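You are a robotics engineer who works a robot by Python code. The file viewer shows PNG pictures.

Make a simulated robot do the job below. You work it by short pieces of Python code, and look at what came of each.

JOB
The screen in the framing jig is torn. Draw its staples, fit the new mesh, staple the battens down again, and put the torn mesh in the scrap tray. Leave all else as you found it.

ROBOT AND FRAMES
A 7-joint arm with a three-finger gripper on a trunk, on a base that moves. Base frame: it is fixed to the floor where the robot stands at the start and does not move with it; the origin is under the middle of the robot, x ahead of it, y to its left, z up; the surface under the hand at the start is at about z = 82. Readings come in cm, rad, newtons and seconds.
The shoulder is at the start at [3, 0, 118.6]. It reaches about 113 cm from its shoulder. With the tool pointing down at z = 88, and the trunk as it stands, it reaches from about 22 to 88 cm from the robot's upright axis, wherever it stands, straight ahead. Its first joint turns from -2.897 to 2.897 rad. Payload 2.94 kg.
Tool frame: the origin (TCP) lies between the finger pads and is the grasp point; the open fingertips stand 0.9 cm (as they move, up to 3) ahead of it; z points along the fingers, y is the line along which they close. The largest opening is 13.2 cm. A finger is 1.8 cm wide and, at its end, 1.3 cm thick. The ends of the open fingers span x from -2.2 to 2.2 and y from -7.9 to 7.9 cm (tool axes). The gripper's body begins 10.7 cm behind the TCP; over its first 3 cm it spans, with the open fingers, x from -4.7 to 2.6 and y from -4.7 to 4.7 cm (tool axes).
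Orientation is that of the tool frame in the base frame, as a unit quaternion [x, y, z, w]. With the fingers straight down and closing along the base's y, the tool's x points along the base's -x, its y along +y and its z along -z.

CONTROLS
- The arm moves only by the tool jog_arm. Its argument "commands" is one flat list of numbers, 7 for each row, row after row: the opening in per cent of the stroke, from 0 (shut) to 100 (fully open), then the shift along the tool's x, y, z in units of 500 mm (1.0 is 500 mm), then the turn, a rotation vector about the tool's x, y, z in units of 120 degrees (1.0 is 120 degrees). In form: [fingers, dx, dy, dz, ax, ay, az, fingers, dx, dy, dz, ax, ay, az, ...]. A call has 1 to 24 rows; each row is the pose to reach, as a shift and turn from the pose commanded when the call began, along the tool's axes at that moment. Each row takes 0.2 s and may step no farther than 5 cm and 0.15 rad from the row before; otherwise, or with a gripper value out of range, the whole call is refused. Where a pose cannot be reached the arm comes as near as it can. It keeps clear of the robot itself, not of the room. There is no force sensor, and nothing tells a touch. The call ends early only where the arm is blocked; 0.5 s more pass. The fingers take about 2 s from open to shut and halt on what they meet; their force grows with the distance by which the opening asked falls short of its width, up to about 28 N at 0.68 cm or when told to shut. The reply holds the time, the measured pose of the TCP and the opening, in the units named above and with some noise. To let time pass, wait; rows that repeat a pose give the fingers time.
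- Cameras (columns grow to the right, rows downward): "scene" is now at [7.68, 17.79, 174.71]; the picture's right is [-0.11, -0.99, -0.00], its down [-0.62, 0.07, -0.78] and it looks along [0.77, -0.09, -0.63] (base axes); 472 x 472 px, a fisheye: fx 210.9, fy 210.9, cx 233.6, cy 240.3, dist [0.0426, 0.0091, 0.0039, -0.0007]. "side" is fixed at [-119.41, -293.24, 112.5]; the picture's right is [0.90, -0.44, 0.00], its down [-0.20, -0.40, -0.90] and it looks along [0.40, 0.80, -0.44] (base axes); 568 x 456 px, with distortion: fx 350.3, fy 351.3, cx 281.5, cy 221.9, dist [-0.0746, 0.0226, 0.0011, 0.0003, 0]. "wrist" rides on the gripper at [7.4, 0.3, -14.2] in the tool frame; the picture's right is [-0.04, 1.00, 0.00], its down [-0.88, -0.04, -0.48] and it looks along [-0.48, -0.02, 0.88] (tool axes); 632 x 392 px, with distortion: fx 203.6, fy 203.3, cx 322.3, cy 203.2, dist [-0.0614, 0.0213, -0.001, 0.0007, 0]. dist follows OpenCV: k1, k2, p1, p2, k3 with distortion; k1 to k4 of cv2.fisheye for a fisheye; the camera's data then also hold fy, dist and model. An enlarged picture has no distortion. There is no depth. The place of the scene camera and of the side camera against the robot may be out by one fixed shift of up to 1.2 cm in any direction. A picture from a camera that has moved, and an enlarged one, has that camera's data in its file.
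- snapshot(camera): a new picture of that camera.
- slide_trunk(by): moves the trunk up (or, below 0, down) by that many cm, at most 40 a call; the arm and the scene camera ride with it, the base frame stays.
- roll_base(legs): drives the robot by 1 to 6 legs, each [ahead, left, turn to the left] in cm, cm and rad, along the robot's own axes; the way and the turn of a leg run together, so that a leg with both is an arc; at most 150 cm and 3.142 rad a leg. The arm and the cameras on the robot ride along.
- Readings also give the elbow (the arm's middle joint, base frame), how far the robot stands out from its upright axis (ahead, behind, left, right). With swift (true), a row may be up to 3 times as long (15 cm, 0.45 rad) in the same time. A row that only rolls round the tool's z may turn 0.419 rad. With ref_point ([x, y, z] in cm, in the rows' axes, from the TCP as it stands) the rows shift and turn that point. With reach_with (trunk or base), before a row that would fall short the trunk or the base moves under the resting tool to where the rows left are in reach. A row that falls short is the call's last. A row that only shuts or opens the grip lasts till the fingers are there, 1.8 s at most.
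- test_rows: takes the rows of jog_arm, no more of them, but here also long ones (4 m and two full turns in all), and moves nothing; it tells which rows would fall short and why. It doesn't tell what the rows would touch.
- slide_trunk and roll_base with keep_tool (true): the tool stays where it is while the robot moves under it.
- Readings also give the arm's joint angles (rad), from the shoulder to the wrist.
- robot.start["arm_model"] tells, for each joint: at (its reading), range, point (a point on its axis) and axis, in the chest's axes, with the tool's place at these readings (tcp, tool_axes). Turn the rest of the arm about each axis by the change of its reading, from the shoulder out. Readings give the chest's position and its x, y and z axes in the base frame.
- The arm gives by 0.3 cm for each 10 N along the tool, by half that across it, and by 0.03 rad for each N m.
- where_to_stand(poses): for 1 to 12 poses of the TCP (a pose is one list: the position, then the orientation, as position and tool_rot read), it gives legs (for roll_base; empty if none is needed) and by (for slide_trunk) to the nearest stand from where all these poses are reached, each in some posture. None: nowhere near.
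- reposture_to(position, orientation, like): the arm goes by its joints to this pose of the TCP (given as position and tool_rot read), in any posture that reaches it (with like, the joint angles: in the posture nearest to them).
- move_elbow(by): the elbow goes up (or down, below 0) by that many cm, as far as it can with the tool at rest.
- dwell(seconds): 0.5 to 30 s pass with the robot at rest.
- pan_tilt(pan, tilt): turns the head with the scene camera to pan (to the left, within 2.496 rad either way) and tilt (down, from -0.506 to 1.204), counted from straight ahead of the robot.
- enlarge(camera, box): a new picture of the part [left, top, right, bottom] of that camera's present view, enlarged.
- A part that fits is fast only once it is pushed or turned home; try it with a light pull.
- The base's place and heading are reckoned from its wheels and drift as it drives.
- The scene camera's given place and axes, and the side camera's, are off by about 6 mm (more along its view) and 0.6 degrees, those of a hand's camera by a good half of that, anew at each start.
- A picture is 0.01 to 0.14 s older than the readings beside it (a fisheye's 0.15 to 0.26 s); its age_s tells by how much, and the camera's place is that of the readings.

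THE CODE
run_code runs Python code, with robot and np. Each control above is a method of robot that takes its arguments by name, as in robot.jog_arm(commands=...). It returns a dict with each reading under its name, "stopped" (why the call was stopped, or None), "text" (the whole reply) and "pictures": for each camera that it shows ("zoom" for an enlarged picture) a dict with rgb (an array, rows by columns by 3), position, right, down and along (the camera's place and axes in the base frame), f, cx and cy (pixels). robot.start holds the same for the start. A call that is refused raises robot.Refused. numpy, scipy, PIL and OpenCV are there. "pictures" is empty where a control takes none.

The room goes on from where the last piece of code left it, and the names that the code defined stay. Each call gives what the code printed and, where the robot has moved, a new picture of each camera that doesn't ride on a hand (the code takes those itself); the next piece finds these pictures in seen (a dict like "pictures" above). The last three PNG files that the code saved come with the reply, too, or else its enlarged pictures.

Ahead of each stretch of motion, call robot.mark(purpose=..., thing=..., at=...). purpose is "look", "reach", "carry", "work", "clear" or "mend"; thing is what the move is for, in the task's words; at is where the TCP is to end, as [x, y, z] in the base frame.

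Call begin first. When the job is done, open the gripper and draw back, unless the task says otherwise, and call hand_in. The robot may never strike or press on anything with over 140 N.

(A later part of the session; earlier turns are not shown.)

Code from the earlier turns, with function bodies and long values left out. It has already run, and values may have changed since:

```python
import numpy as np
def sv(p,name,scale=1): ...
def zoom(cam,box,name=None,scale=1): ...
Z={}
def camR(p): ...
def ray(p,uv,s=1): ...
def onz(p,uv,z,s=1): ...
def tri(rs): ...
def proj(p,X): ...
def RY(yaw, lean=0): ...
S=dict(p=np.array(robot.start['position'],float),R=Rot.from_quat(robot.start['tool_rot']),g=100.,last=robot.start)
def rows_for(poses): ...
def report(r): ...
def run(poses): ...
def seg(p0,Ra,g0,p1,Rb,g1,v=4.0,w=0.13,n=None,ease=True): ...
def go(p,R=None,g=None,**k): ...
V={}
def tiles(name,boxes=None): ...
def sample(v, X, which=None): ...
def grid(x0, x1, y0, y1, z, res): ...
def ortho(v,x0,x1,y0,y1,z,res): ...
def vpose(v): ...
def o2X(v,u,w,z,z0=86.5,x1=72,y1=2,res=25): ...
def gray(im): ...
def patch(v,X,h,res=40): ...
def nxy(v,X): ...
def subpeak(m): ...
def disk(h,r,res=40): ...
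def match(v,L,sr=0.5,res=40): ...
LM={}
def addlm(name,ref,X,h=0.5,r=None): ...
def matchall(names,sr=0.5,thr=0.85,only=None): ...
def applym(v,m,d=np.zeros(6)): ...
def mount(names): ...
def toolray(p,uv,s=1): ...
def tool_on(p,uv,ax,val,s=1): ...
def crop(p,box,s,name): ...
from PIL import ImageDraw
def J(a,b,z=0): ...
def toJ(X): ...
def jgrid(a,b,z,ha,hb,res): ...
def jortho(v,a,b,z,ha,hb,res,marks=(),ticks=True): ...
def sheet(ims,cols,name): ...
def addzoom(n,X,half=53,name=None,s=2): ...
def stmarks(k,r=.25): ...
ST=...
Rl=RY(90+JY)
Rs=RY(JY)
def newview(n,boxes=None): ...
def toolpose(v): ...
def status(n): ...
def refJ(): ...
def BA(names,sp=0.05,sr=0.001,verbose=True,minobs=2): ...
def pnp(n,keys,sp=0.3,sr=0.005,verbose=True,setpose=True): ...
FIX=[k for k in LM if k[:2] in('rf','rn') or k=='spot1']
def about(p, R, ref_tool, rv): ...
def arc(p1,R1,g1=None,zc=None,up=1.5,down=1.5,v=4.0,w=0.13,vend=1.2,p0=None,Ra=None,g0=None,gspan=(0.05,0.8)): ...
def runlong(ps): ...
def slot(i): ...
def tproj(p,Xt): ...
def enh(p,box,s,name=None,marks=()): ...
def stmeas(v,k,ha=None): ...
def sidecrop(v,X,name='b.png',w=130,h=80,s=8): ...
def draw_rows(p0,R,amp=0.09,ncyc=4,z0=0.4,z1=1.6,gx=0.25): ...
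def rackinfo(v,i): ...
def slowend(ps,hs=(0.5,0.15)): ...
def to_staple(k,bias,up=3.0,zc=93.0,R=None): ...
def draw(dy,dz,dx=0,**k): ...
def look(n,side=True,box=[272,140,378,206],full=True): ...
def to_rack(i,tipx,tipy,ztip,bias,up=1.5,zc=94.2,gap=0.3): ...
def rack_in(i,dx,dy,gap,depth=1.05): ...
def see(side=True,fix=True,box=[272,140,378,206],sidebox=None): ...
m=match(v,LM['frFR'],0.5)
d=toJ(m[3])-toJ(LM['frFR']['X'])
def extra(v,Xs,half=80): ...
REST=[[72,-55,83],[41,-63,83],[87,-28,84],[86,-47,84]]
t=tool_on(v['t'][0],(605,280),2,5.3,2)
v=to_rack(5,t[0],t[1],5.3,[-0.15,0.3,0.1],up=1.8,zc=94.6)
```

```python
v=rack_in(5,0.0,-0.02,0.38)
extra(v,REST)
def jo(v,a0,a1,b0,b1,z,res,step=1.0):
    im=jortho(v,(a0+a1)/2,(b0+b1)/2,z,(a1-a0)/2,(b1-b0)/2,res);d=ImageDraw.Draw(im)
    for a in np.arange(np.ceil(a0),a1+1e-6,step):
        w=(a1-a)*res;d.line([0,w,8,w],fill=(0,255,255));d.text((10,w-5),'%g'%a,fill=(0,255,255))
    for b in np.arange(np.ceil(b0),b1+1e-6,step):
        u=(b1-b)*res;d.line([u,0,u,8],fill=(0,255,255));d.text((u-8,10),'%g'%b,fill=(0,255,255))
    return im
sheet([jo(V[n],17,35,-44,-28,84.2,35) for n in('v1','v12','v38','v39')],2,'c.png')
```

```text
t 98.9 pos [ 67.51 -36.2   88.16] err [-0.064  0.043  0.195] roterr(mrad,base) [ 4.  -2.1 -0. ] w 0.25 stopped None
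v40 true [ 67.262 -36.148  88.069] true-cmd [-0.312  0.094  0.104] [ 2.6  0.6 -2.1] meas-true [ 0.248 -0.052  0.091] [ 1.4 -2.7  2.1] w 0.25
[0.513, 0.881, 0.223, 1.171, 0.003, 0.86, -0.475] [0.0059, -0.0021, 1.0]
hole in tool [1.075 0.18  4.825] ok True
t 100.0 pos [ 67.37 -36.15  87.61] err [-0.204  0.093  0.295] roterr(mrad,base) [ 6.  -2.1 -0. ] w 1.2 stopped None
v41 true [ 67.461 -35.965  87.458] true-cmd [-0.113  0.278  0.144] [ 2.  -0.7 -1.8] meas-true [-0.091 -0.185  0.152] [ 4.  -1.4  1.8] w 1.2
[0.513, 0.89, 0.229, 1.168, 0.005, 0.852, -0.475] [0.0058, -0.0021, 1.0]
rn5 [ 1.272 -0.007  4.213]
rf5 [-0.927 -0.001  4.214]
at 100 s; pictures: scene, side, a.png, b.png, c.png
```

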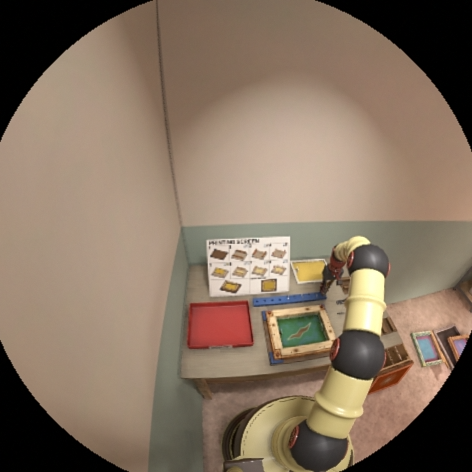

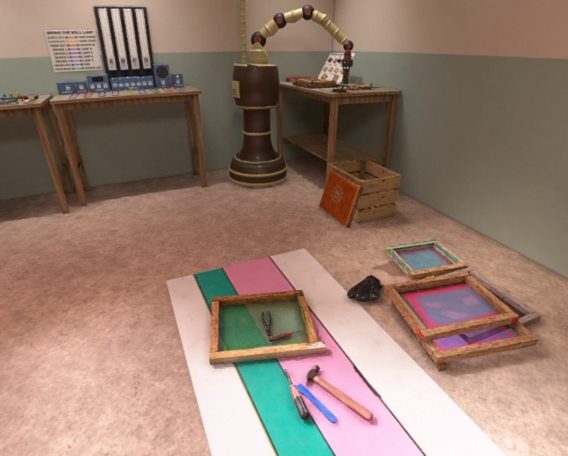

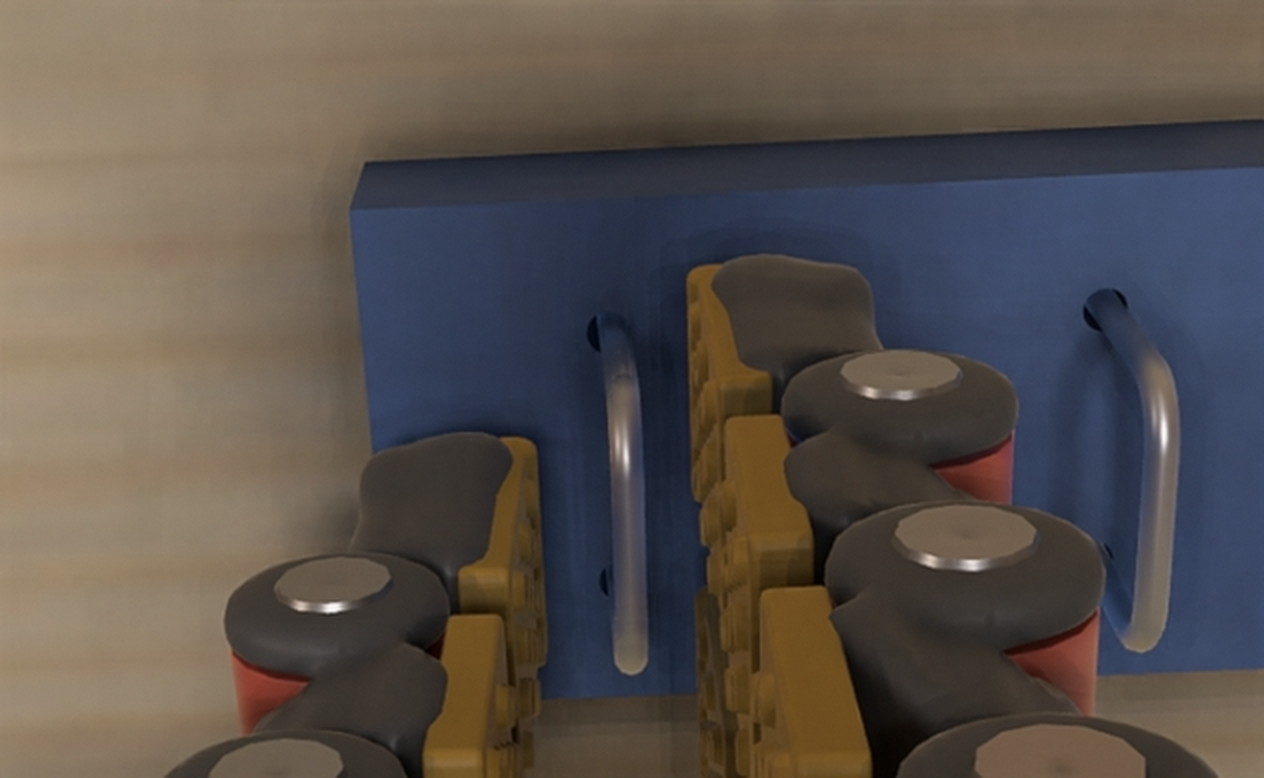

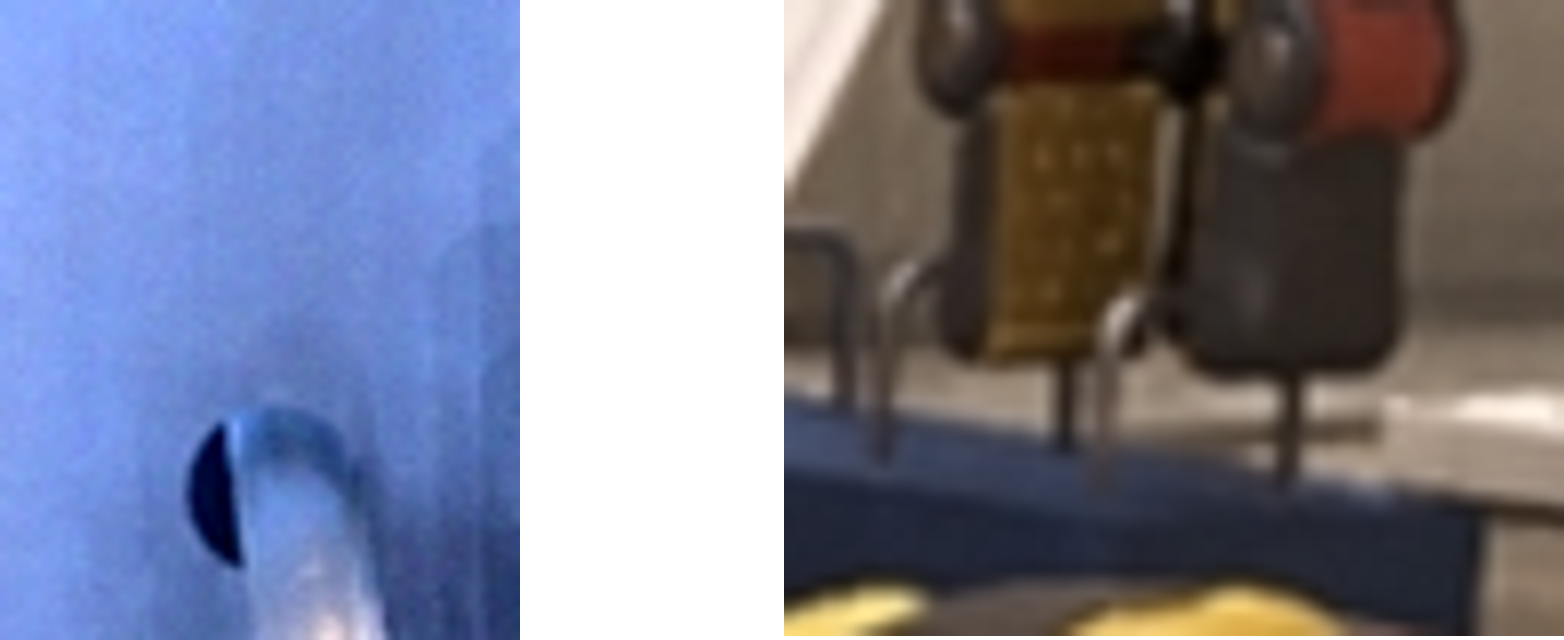

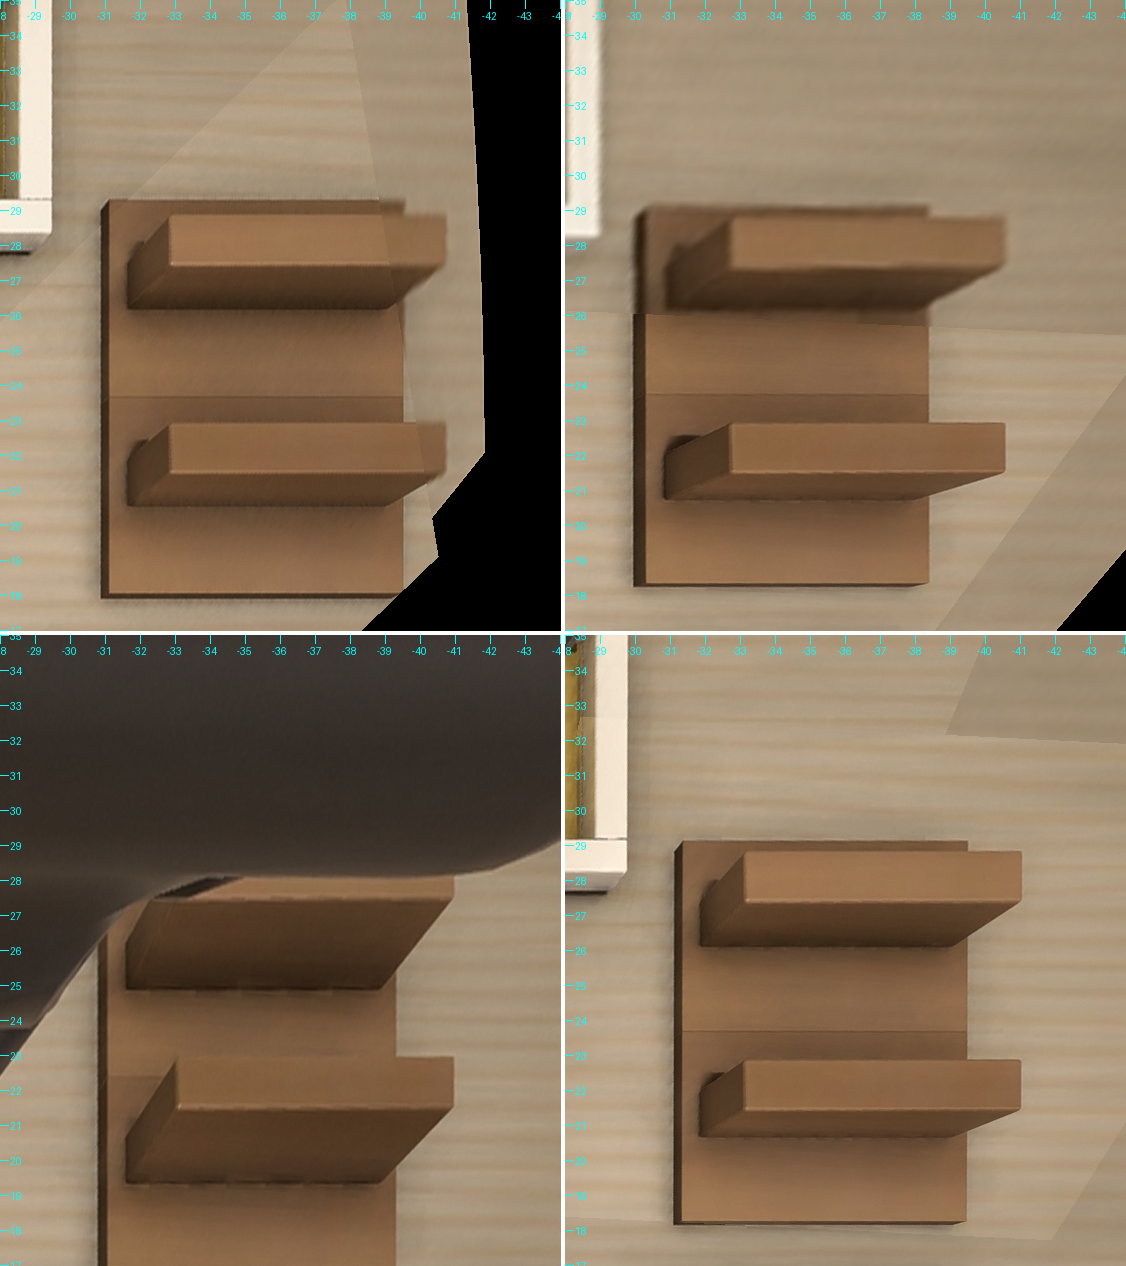

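```python
V['v0']['t'].append(Z['w0_rest'])
jo(V['v0'],-16,36,-60,-16,84.0,20,2).save('a.png')
sheet([jo(V[n],27,50,-34,-4,83.0,22,2) for n in('v0','v1','v12','v39')],2,'b.png')
sc=zoom('scene',[325,270,403,348],'c.png',2)
```

```text
at 100 s; pictures: a.png, b.png, c.png
```

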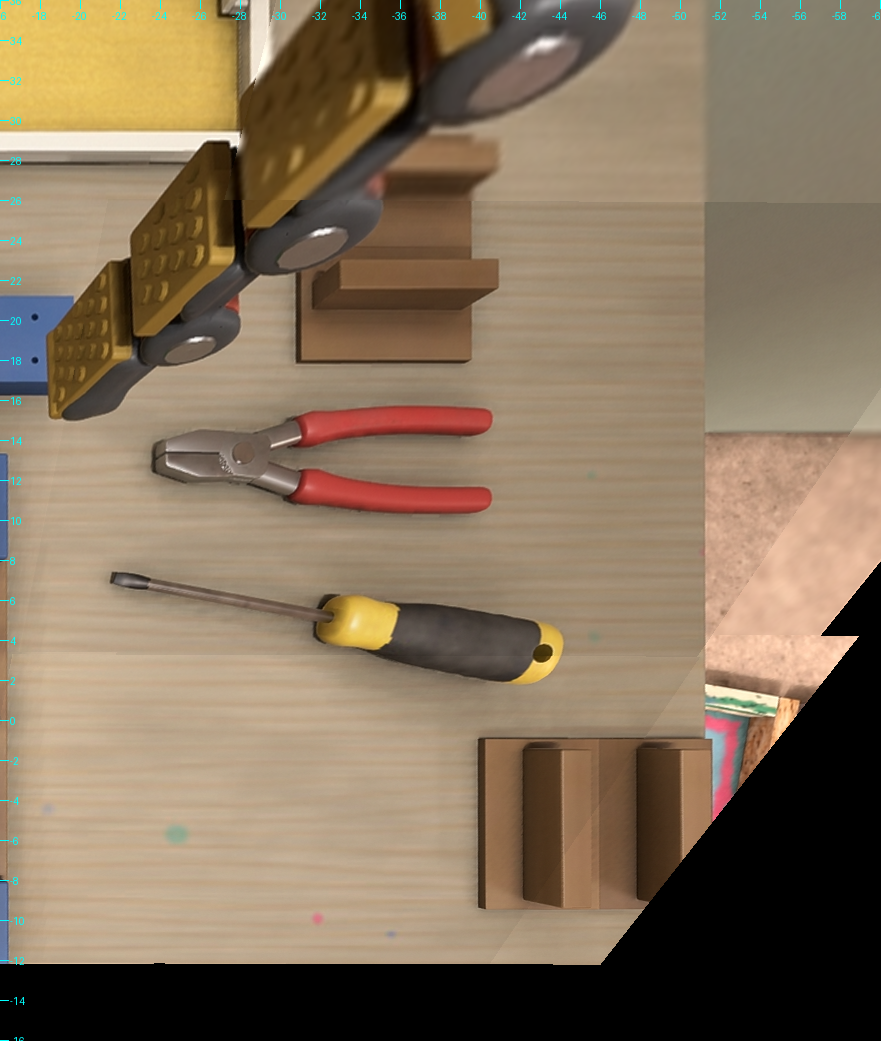

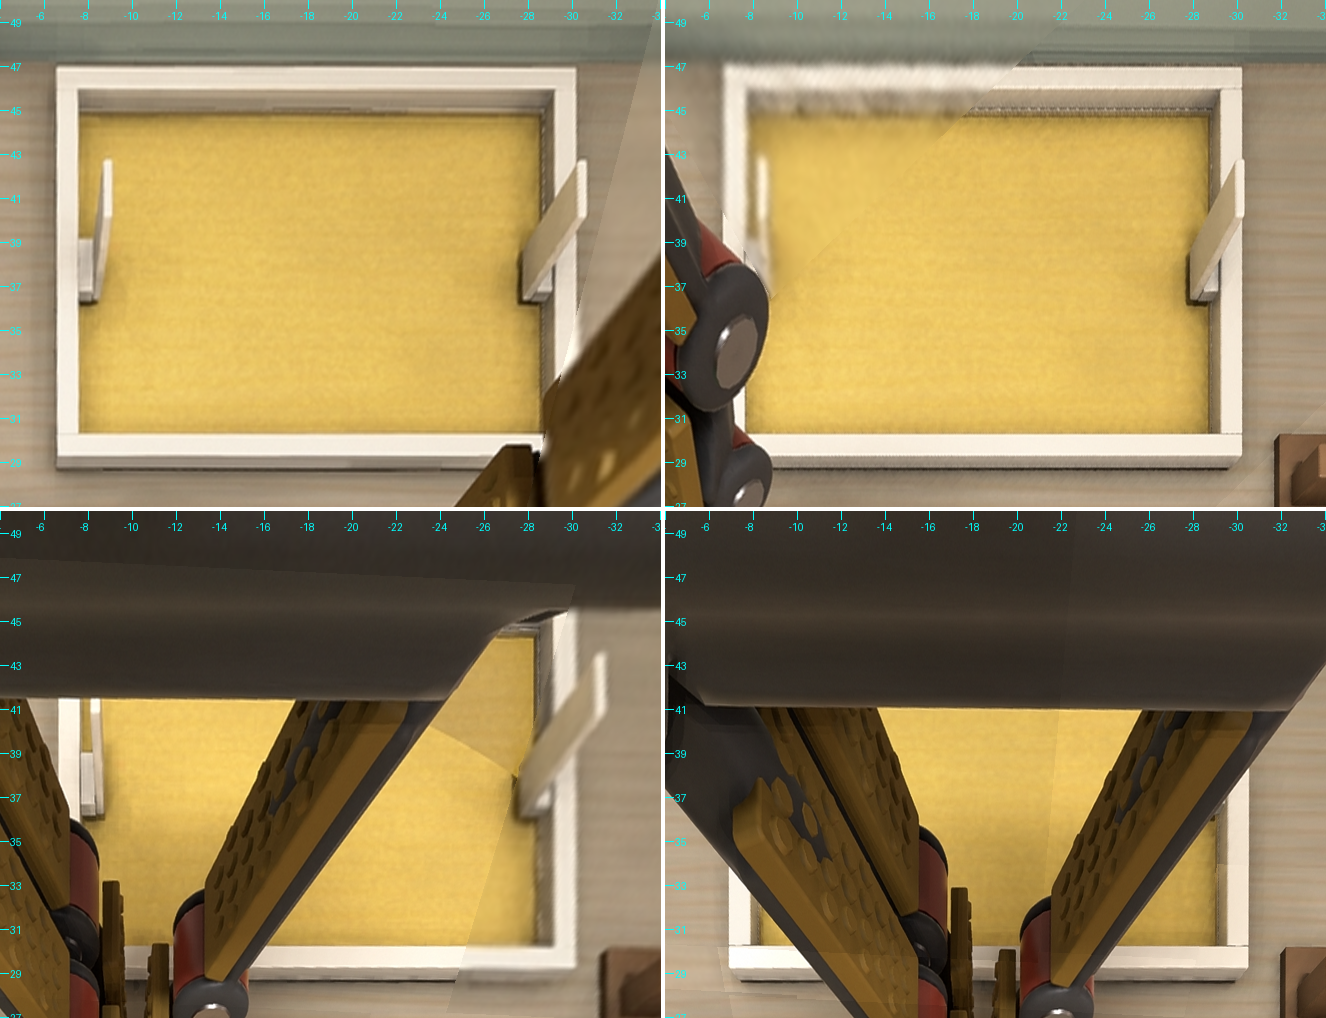

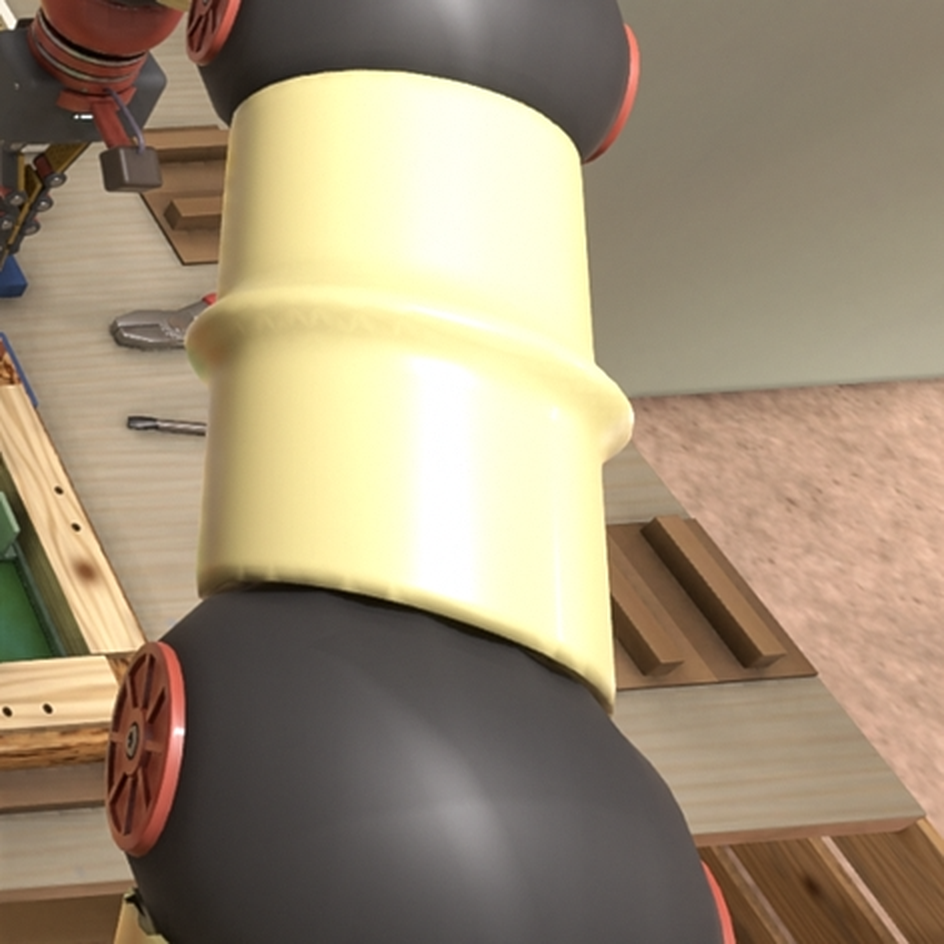

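```python
ps_=zoom('side',[215,90,415,240],'a.png',2)
Z['sidefloor']=ps_
def pose(p,R): return [float(x) for x in p]+[float(x) for x in R.as_quat()]
poses=[pose(J(28.05,-39.4,87.3),Rl),pose(J(22.05,-37.1,87.3),Rl),pose(J(38.1,-8.5,88),Rs),pose(J(-5.4,-51.1,87.3),Rs),pose([57,22,90],Rs),pose(J(-9.7,0,89),Rl),pose(J(0,12.7,89),Rs),pose(slot(0)+[0,0,4],Rs)]
r=robot.where_to_stand(poses=poses);print(r['text'])
print('table edge',onz(V['v28']['full'],(755,330),81.9,2),onz(V['v28']['full'],(770,20),81.9,2))
```

```text
legs: [[15.0, -30.0, 0.0]]
by: 10.0
table edge [31.388 -9.354 81.9  ] [ 31.198 -24.12   81.9  ]
at 100 s; pictures: scene, side, a.png
```

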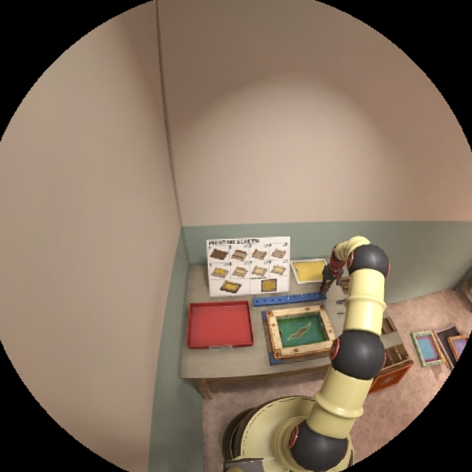

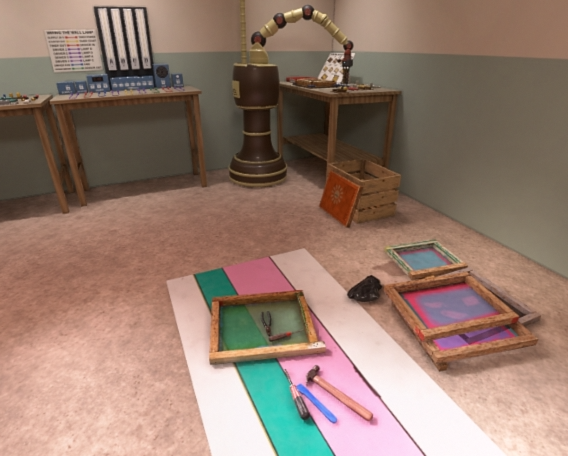

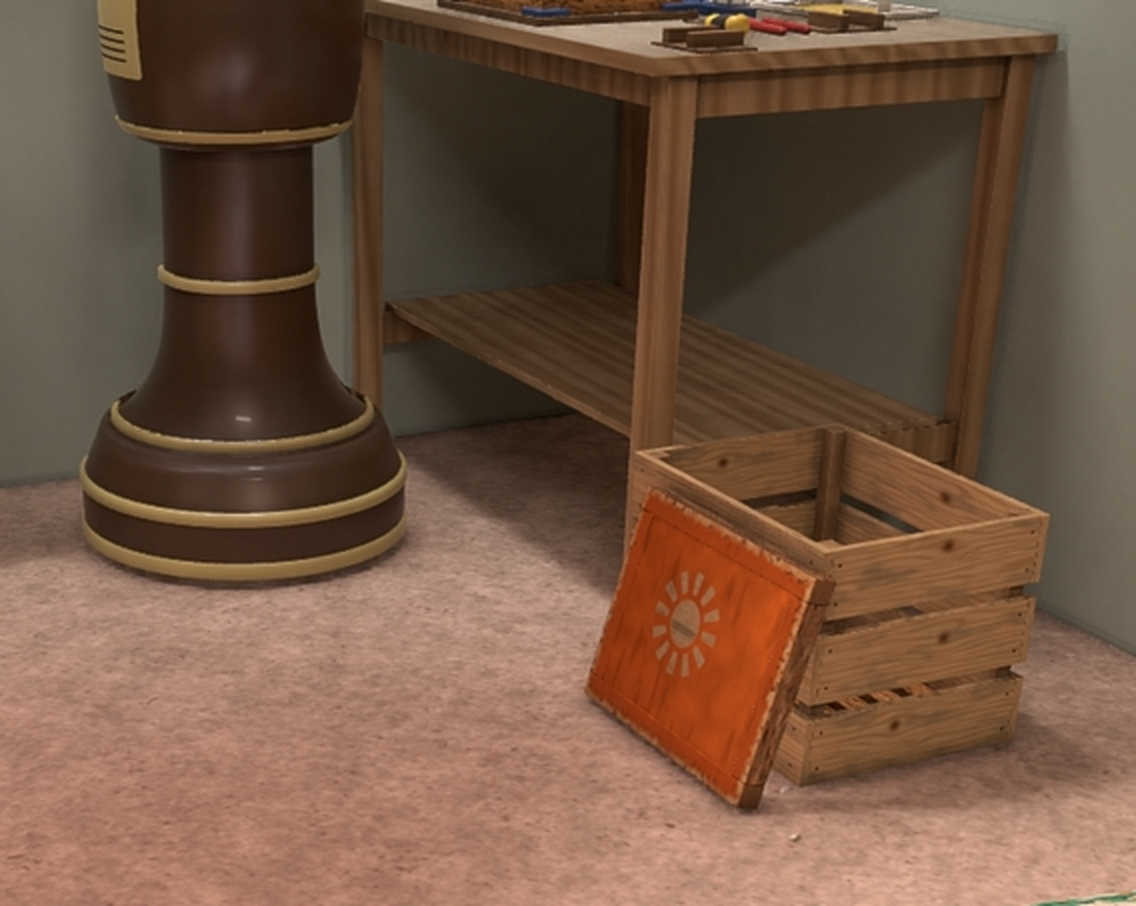

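```python
sheet([jo(V['v38'],-12,16,-18,-6,86.86,32),jo(V['v39'],-12,16,-18,-6,86.86,32),jo(V['v37'],-12,16,6,18,86.86,32)],3,'a.png')
zoom('scene',[258,298,336,372],'b.png',2)
```

```text
at 100 s; pictures: a.png, b.png
```

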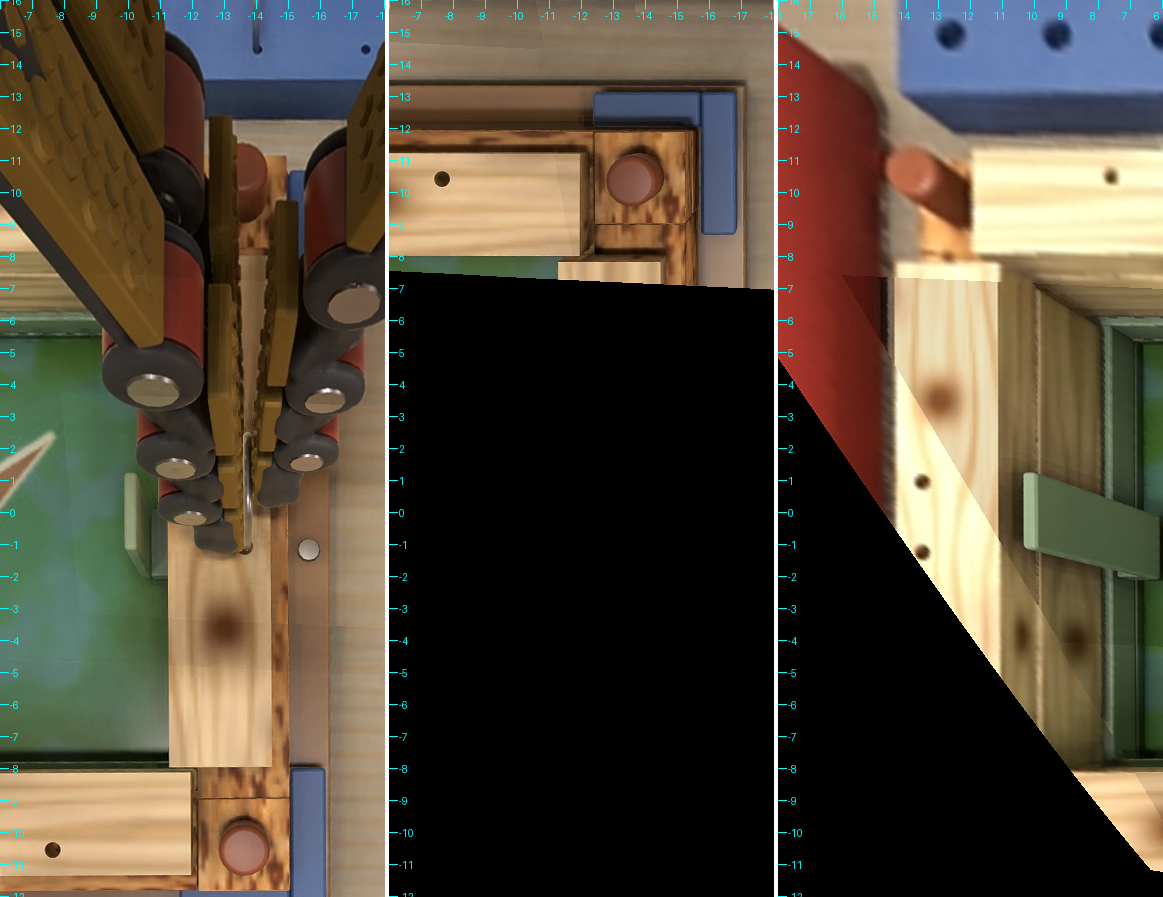

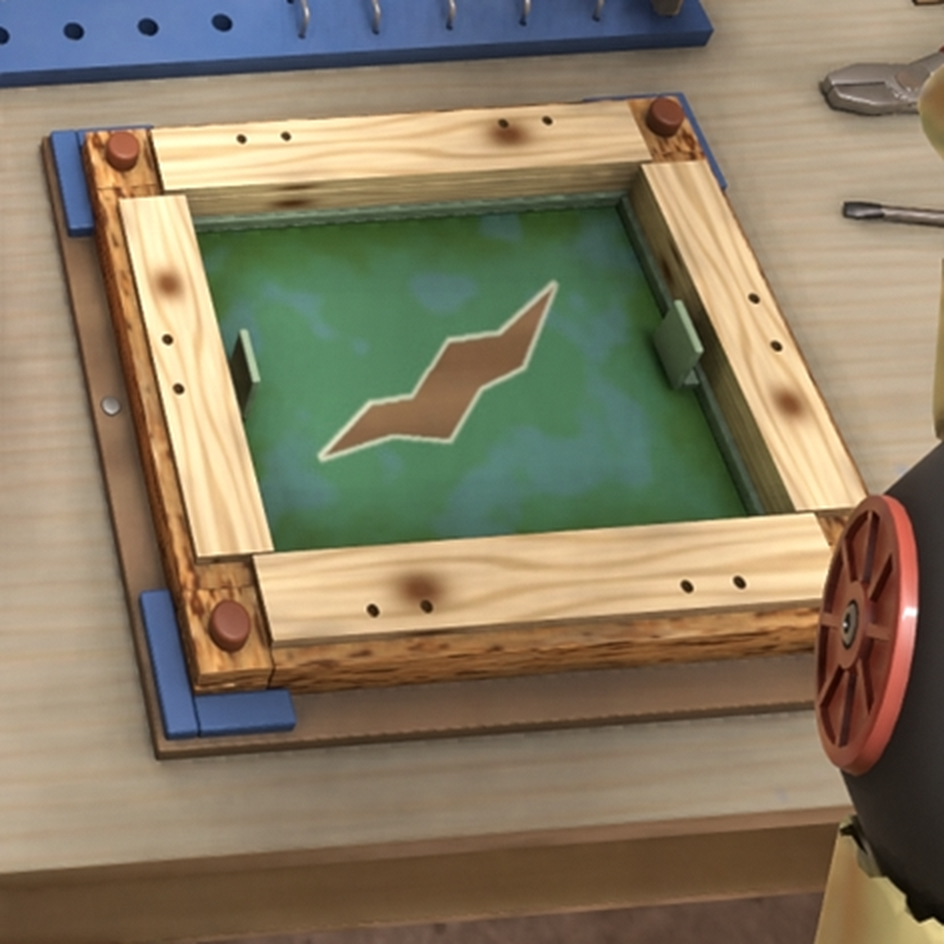

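```python
BOXW=[232,110,418,226]
def to_pose(ptrue,R,g,bias=(-0.08,0.25,0.08),up=2.5,down=2.0,zc=93.0,hs=(0.4,),gspan=(0.05,0.8),**k):
    tgt=np.array(ptrue)-np.array(bias)
    ps=slowend(arc(tgt,R,g,zc=zc,up=up,down=down,gspan=gspan,**k),hs);print(len(ps))
    return runlong(ps)
def seeb(X=None,box=BOXW,w=220,h=100,s=5):
    v=see(box=box);sidecrop(v,v['pt']-[0,0,3.2] if X is None else X,w=w,h=h,s=s);return v
pt=J(4.1,-12.77,89.45)
robot.mark(purpose='reach',thing='right batten',at=[float(x) for x in pt])
r=to_pose(pt,Rs,36,up=3.0,zc=93.0,down=1.8)
v=seeb();print(toJ(v['pt']))
```

```text
9
t 102.1 pos [ 51.91 -30.12  89.6 ] err [-0.273  0.214  0.23 ] roterr(mrad,base) [ 4.  -0.1 -0. ] w 4.67 stopped None
v42 true [ 51.925 -30.052  89.577] true-cmd [-0.258  0.282  0.207] [-0.2  2.5 -1.2] meas-true [-0.015 -0.068  0.023] [ 4.2 -2.6  1.2] w 4.67
[0.552, 0.49, 0.415, 1.649, 0.002, 0.583, -0.511] [0.0047, -0.0016, 1.0]
[  3.921 -12.745  89.577]
at 102 s; pictures: scene, side, a.png, b.png
```

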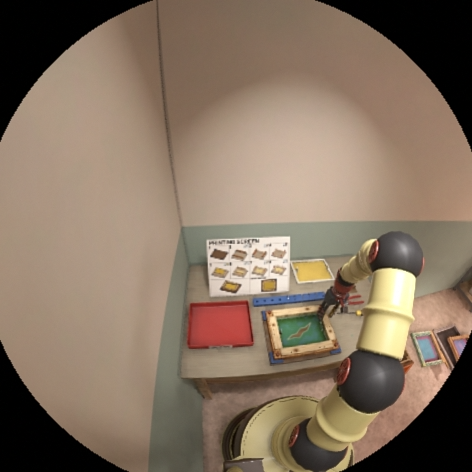

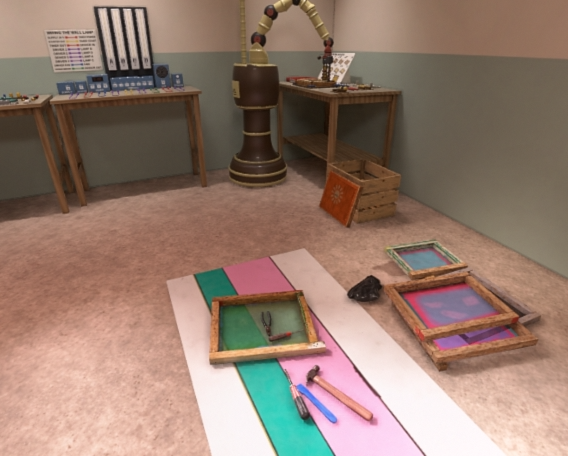

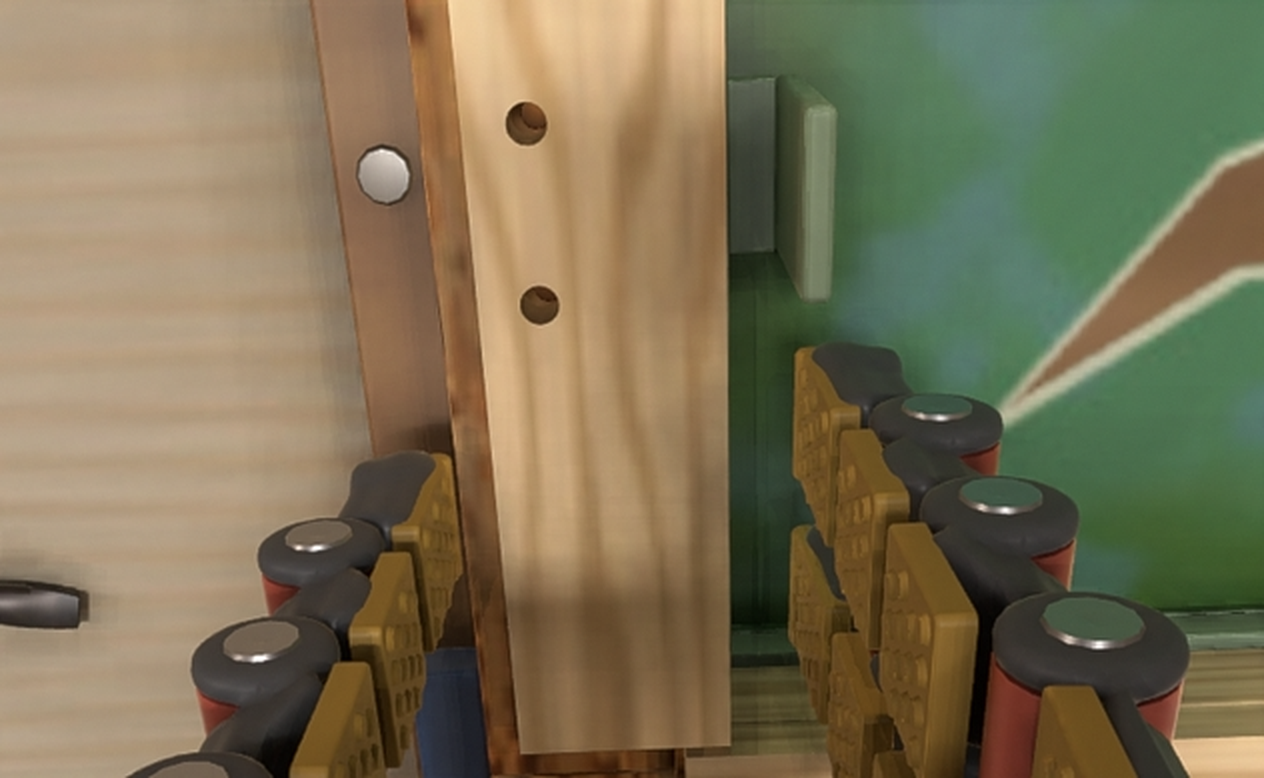

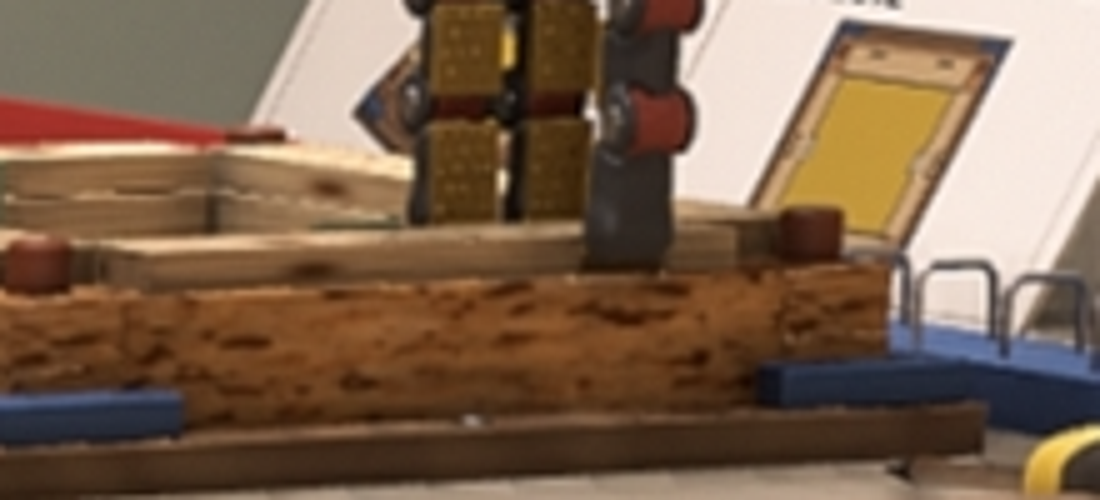

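```python
p0=S['p']+Rs.apply([0,-0.12,0])+[0,0,-0.06]
robot.mark(purpose='carry',thing='right batten to the near rest',at=[float(x) for x in J(-3.3,-44.45,87.4)])
r=run([(p0,Rs,34),(p0,Rs,0),(p0,Rs,0)]+[(p0+[0,0,h],Rs,0) for h in(0.4,1.2,2.4,3.8,5.0,5.6)])
PICK={'R':p0.copy()}
v=seeb();sv(v['full'],'c.png',2)
```

```text
t 105.1 pos [ 52.13 -30.29  95.  ] err [-0.048  0.164  0.09 ] roterr(mrad,base) [ 4.   1.9 -2. ] w 3.2 stopped None
v43 true [ 52.02  -30.314  94.942] true-cmd [-0.158  0.141  0.032] [ 2.3  2.9 -0.8] meas-true [0.11  0.024 0.058] [ 1.8 -1.  -1.2] w 3.2
[0.557, 0.436, 0.347, 1.682, 0.003, 0.675, -0.518] [0.0044, -0.0015, 1.0]
at 105 s; pictures: scene, side, a.png, b.png, c.png
```

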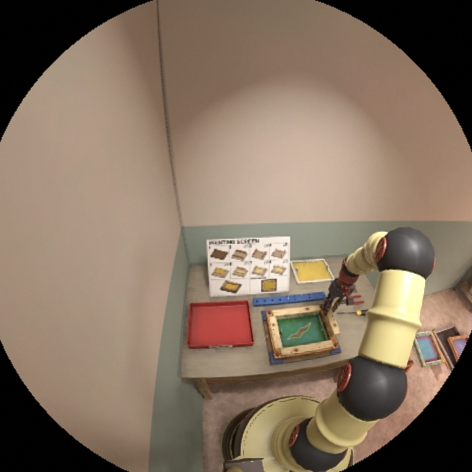

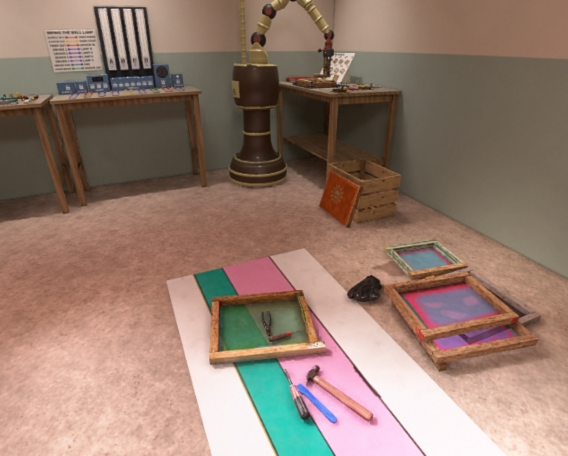

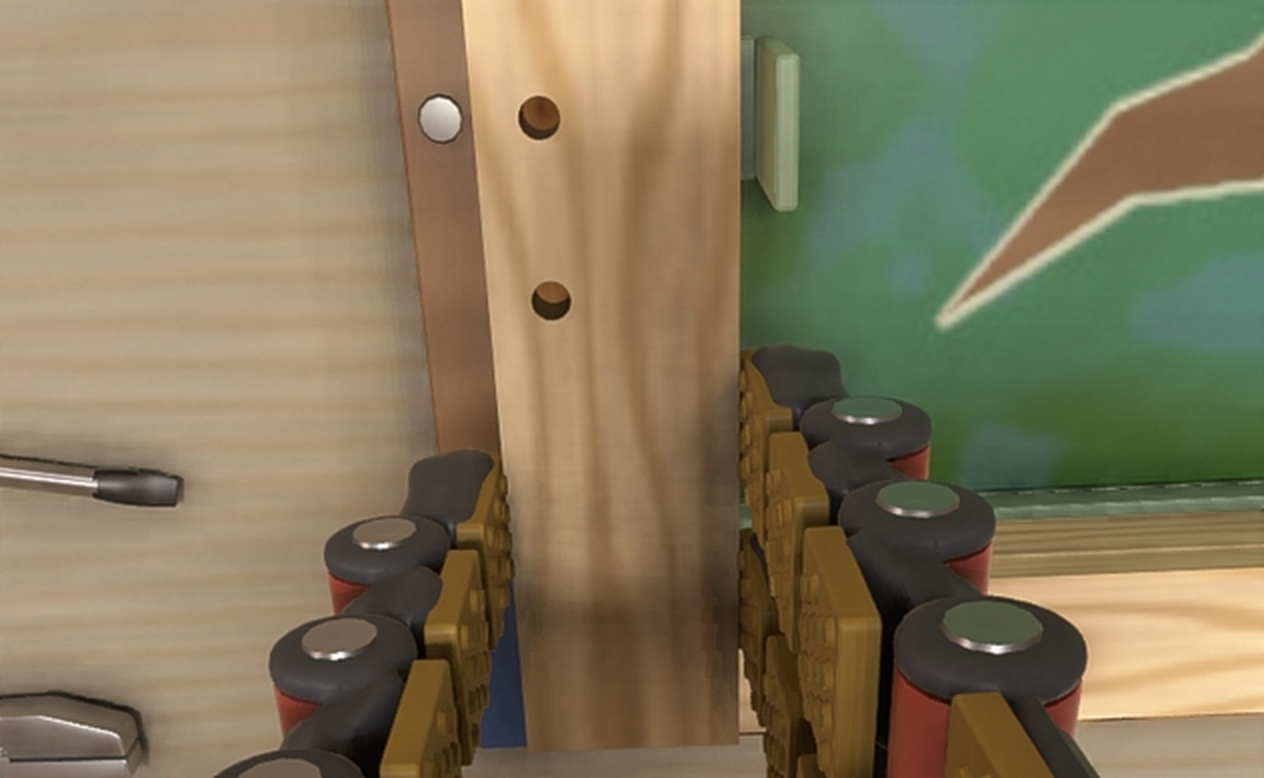

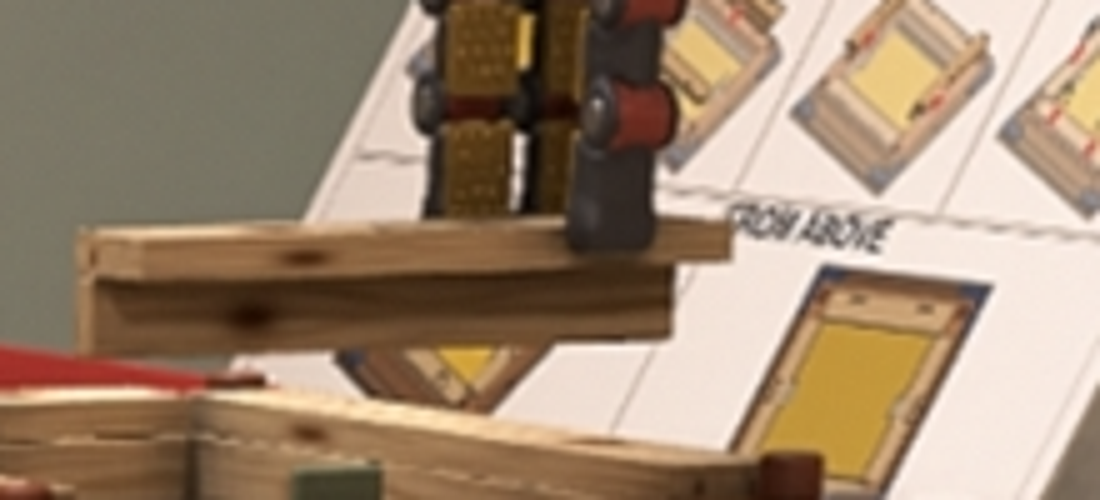

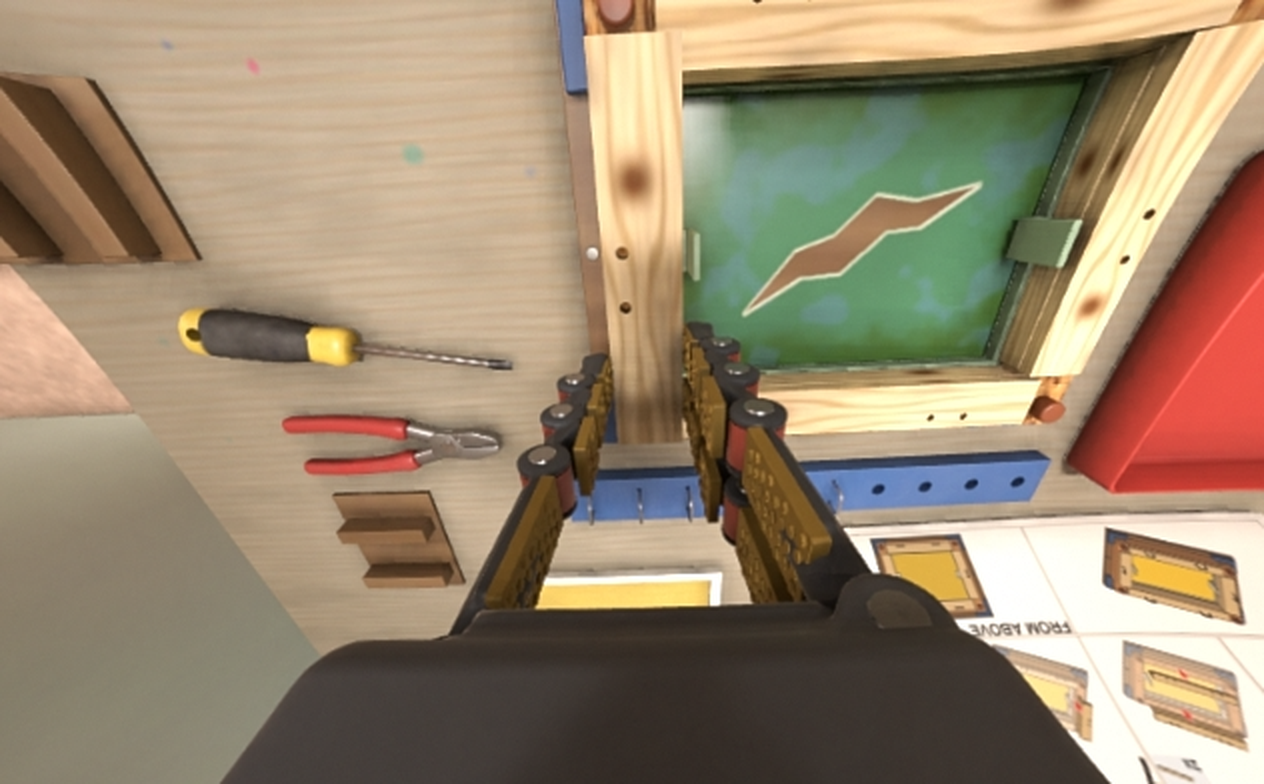

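```python
for k,L in LM.items():
    if k not in FIX and k!='spot2':
        L['dead']=True
        for n in list(L['obs']):
            if n not in('v0','v1','v2','v3'): L['obs'].pop(n)
extra(v,[J(-6,-30,82),J(-5,-45,83),J(3,-40,83),J(20,10,83),J(13,-28,83),J(25,-37,83),J(0,-16,83)])
sheet([jo(V['v43'],-14,32,-54,20,81.9,16,2)],1,'a.png')
sheet([jo(V['v0'],-14,32,-54,20,81.9,16,2)],1,'b.png')
```

```text
at 105 s; pictures: a.png, b.png
```

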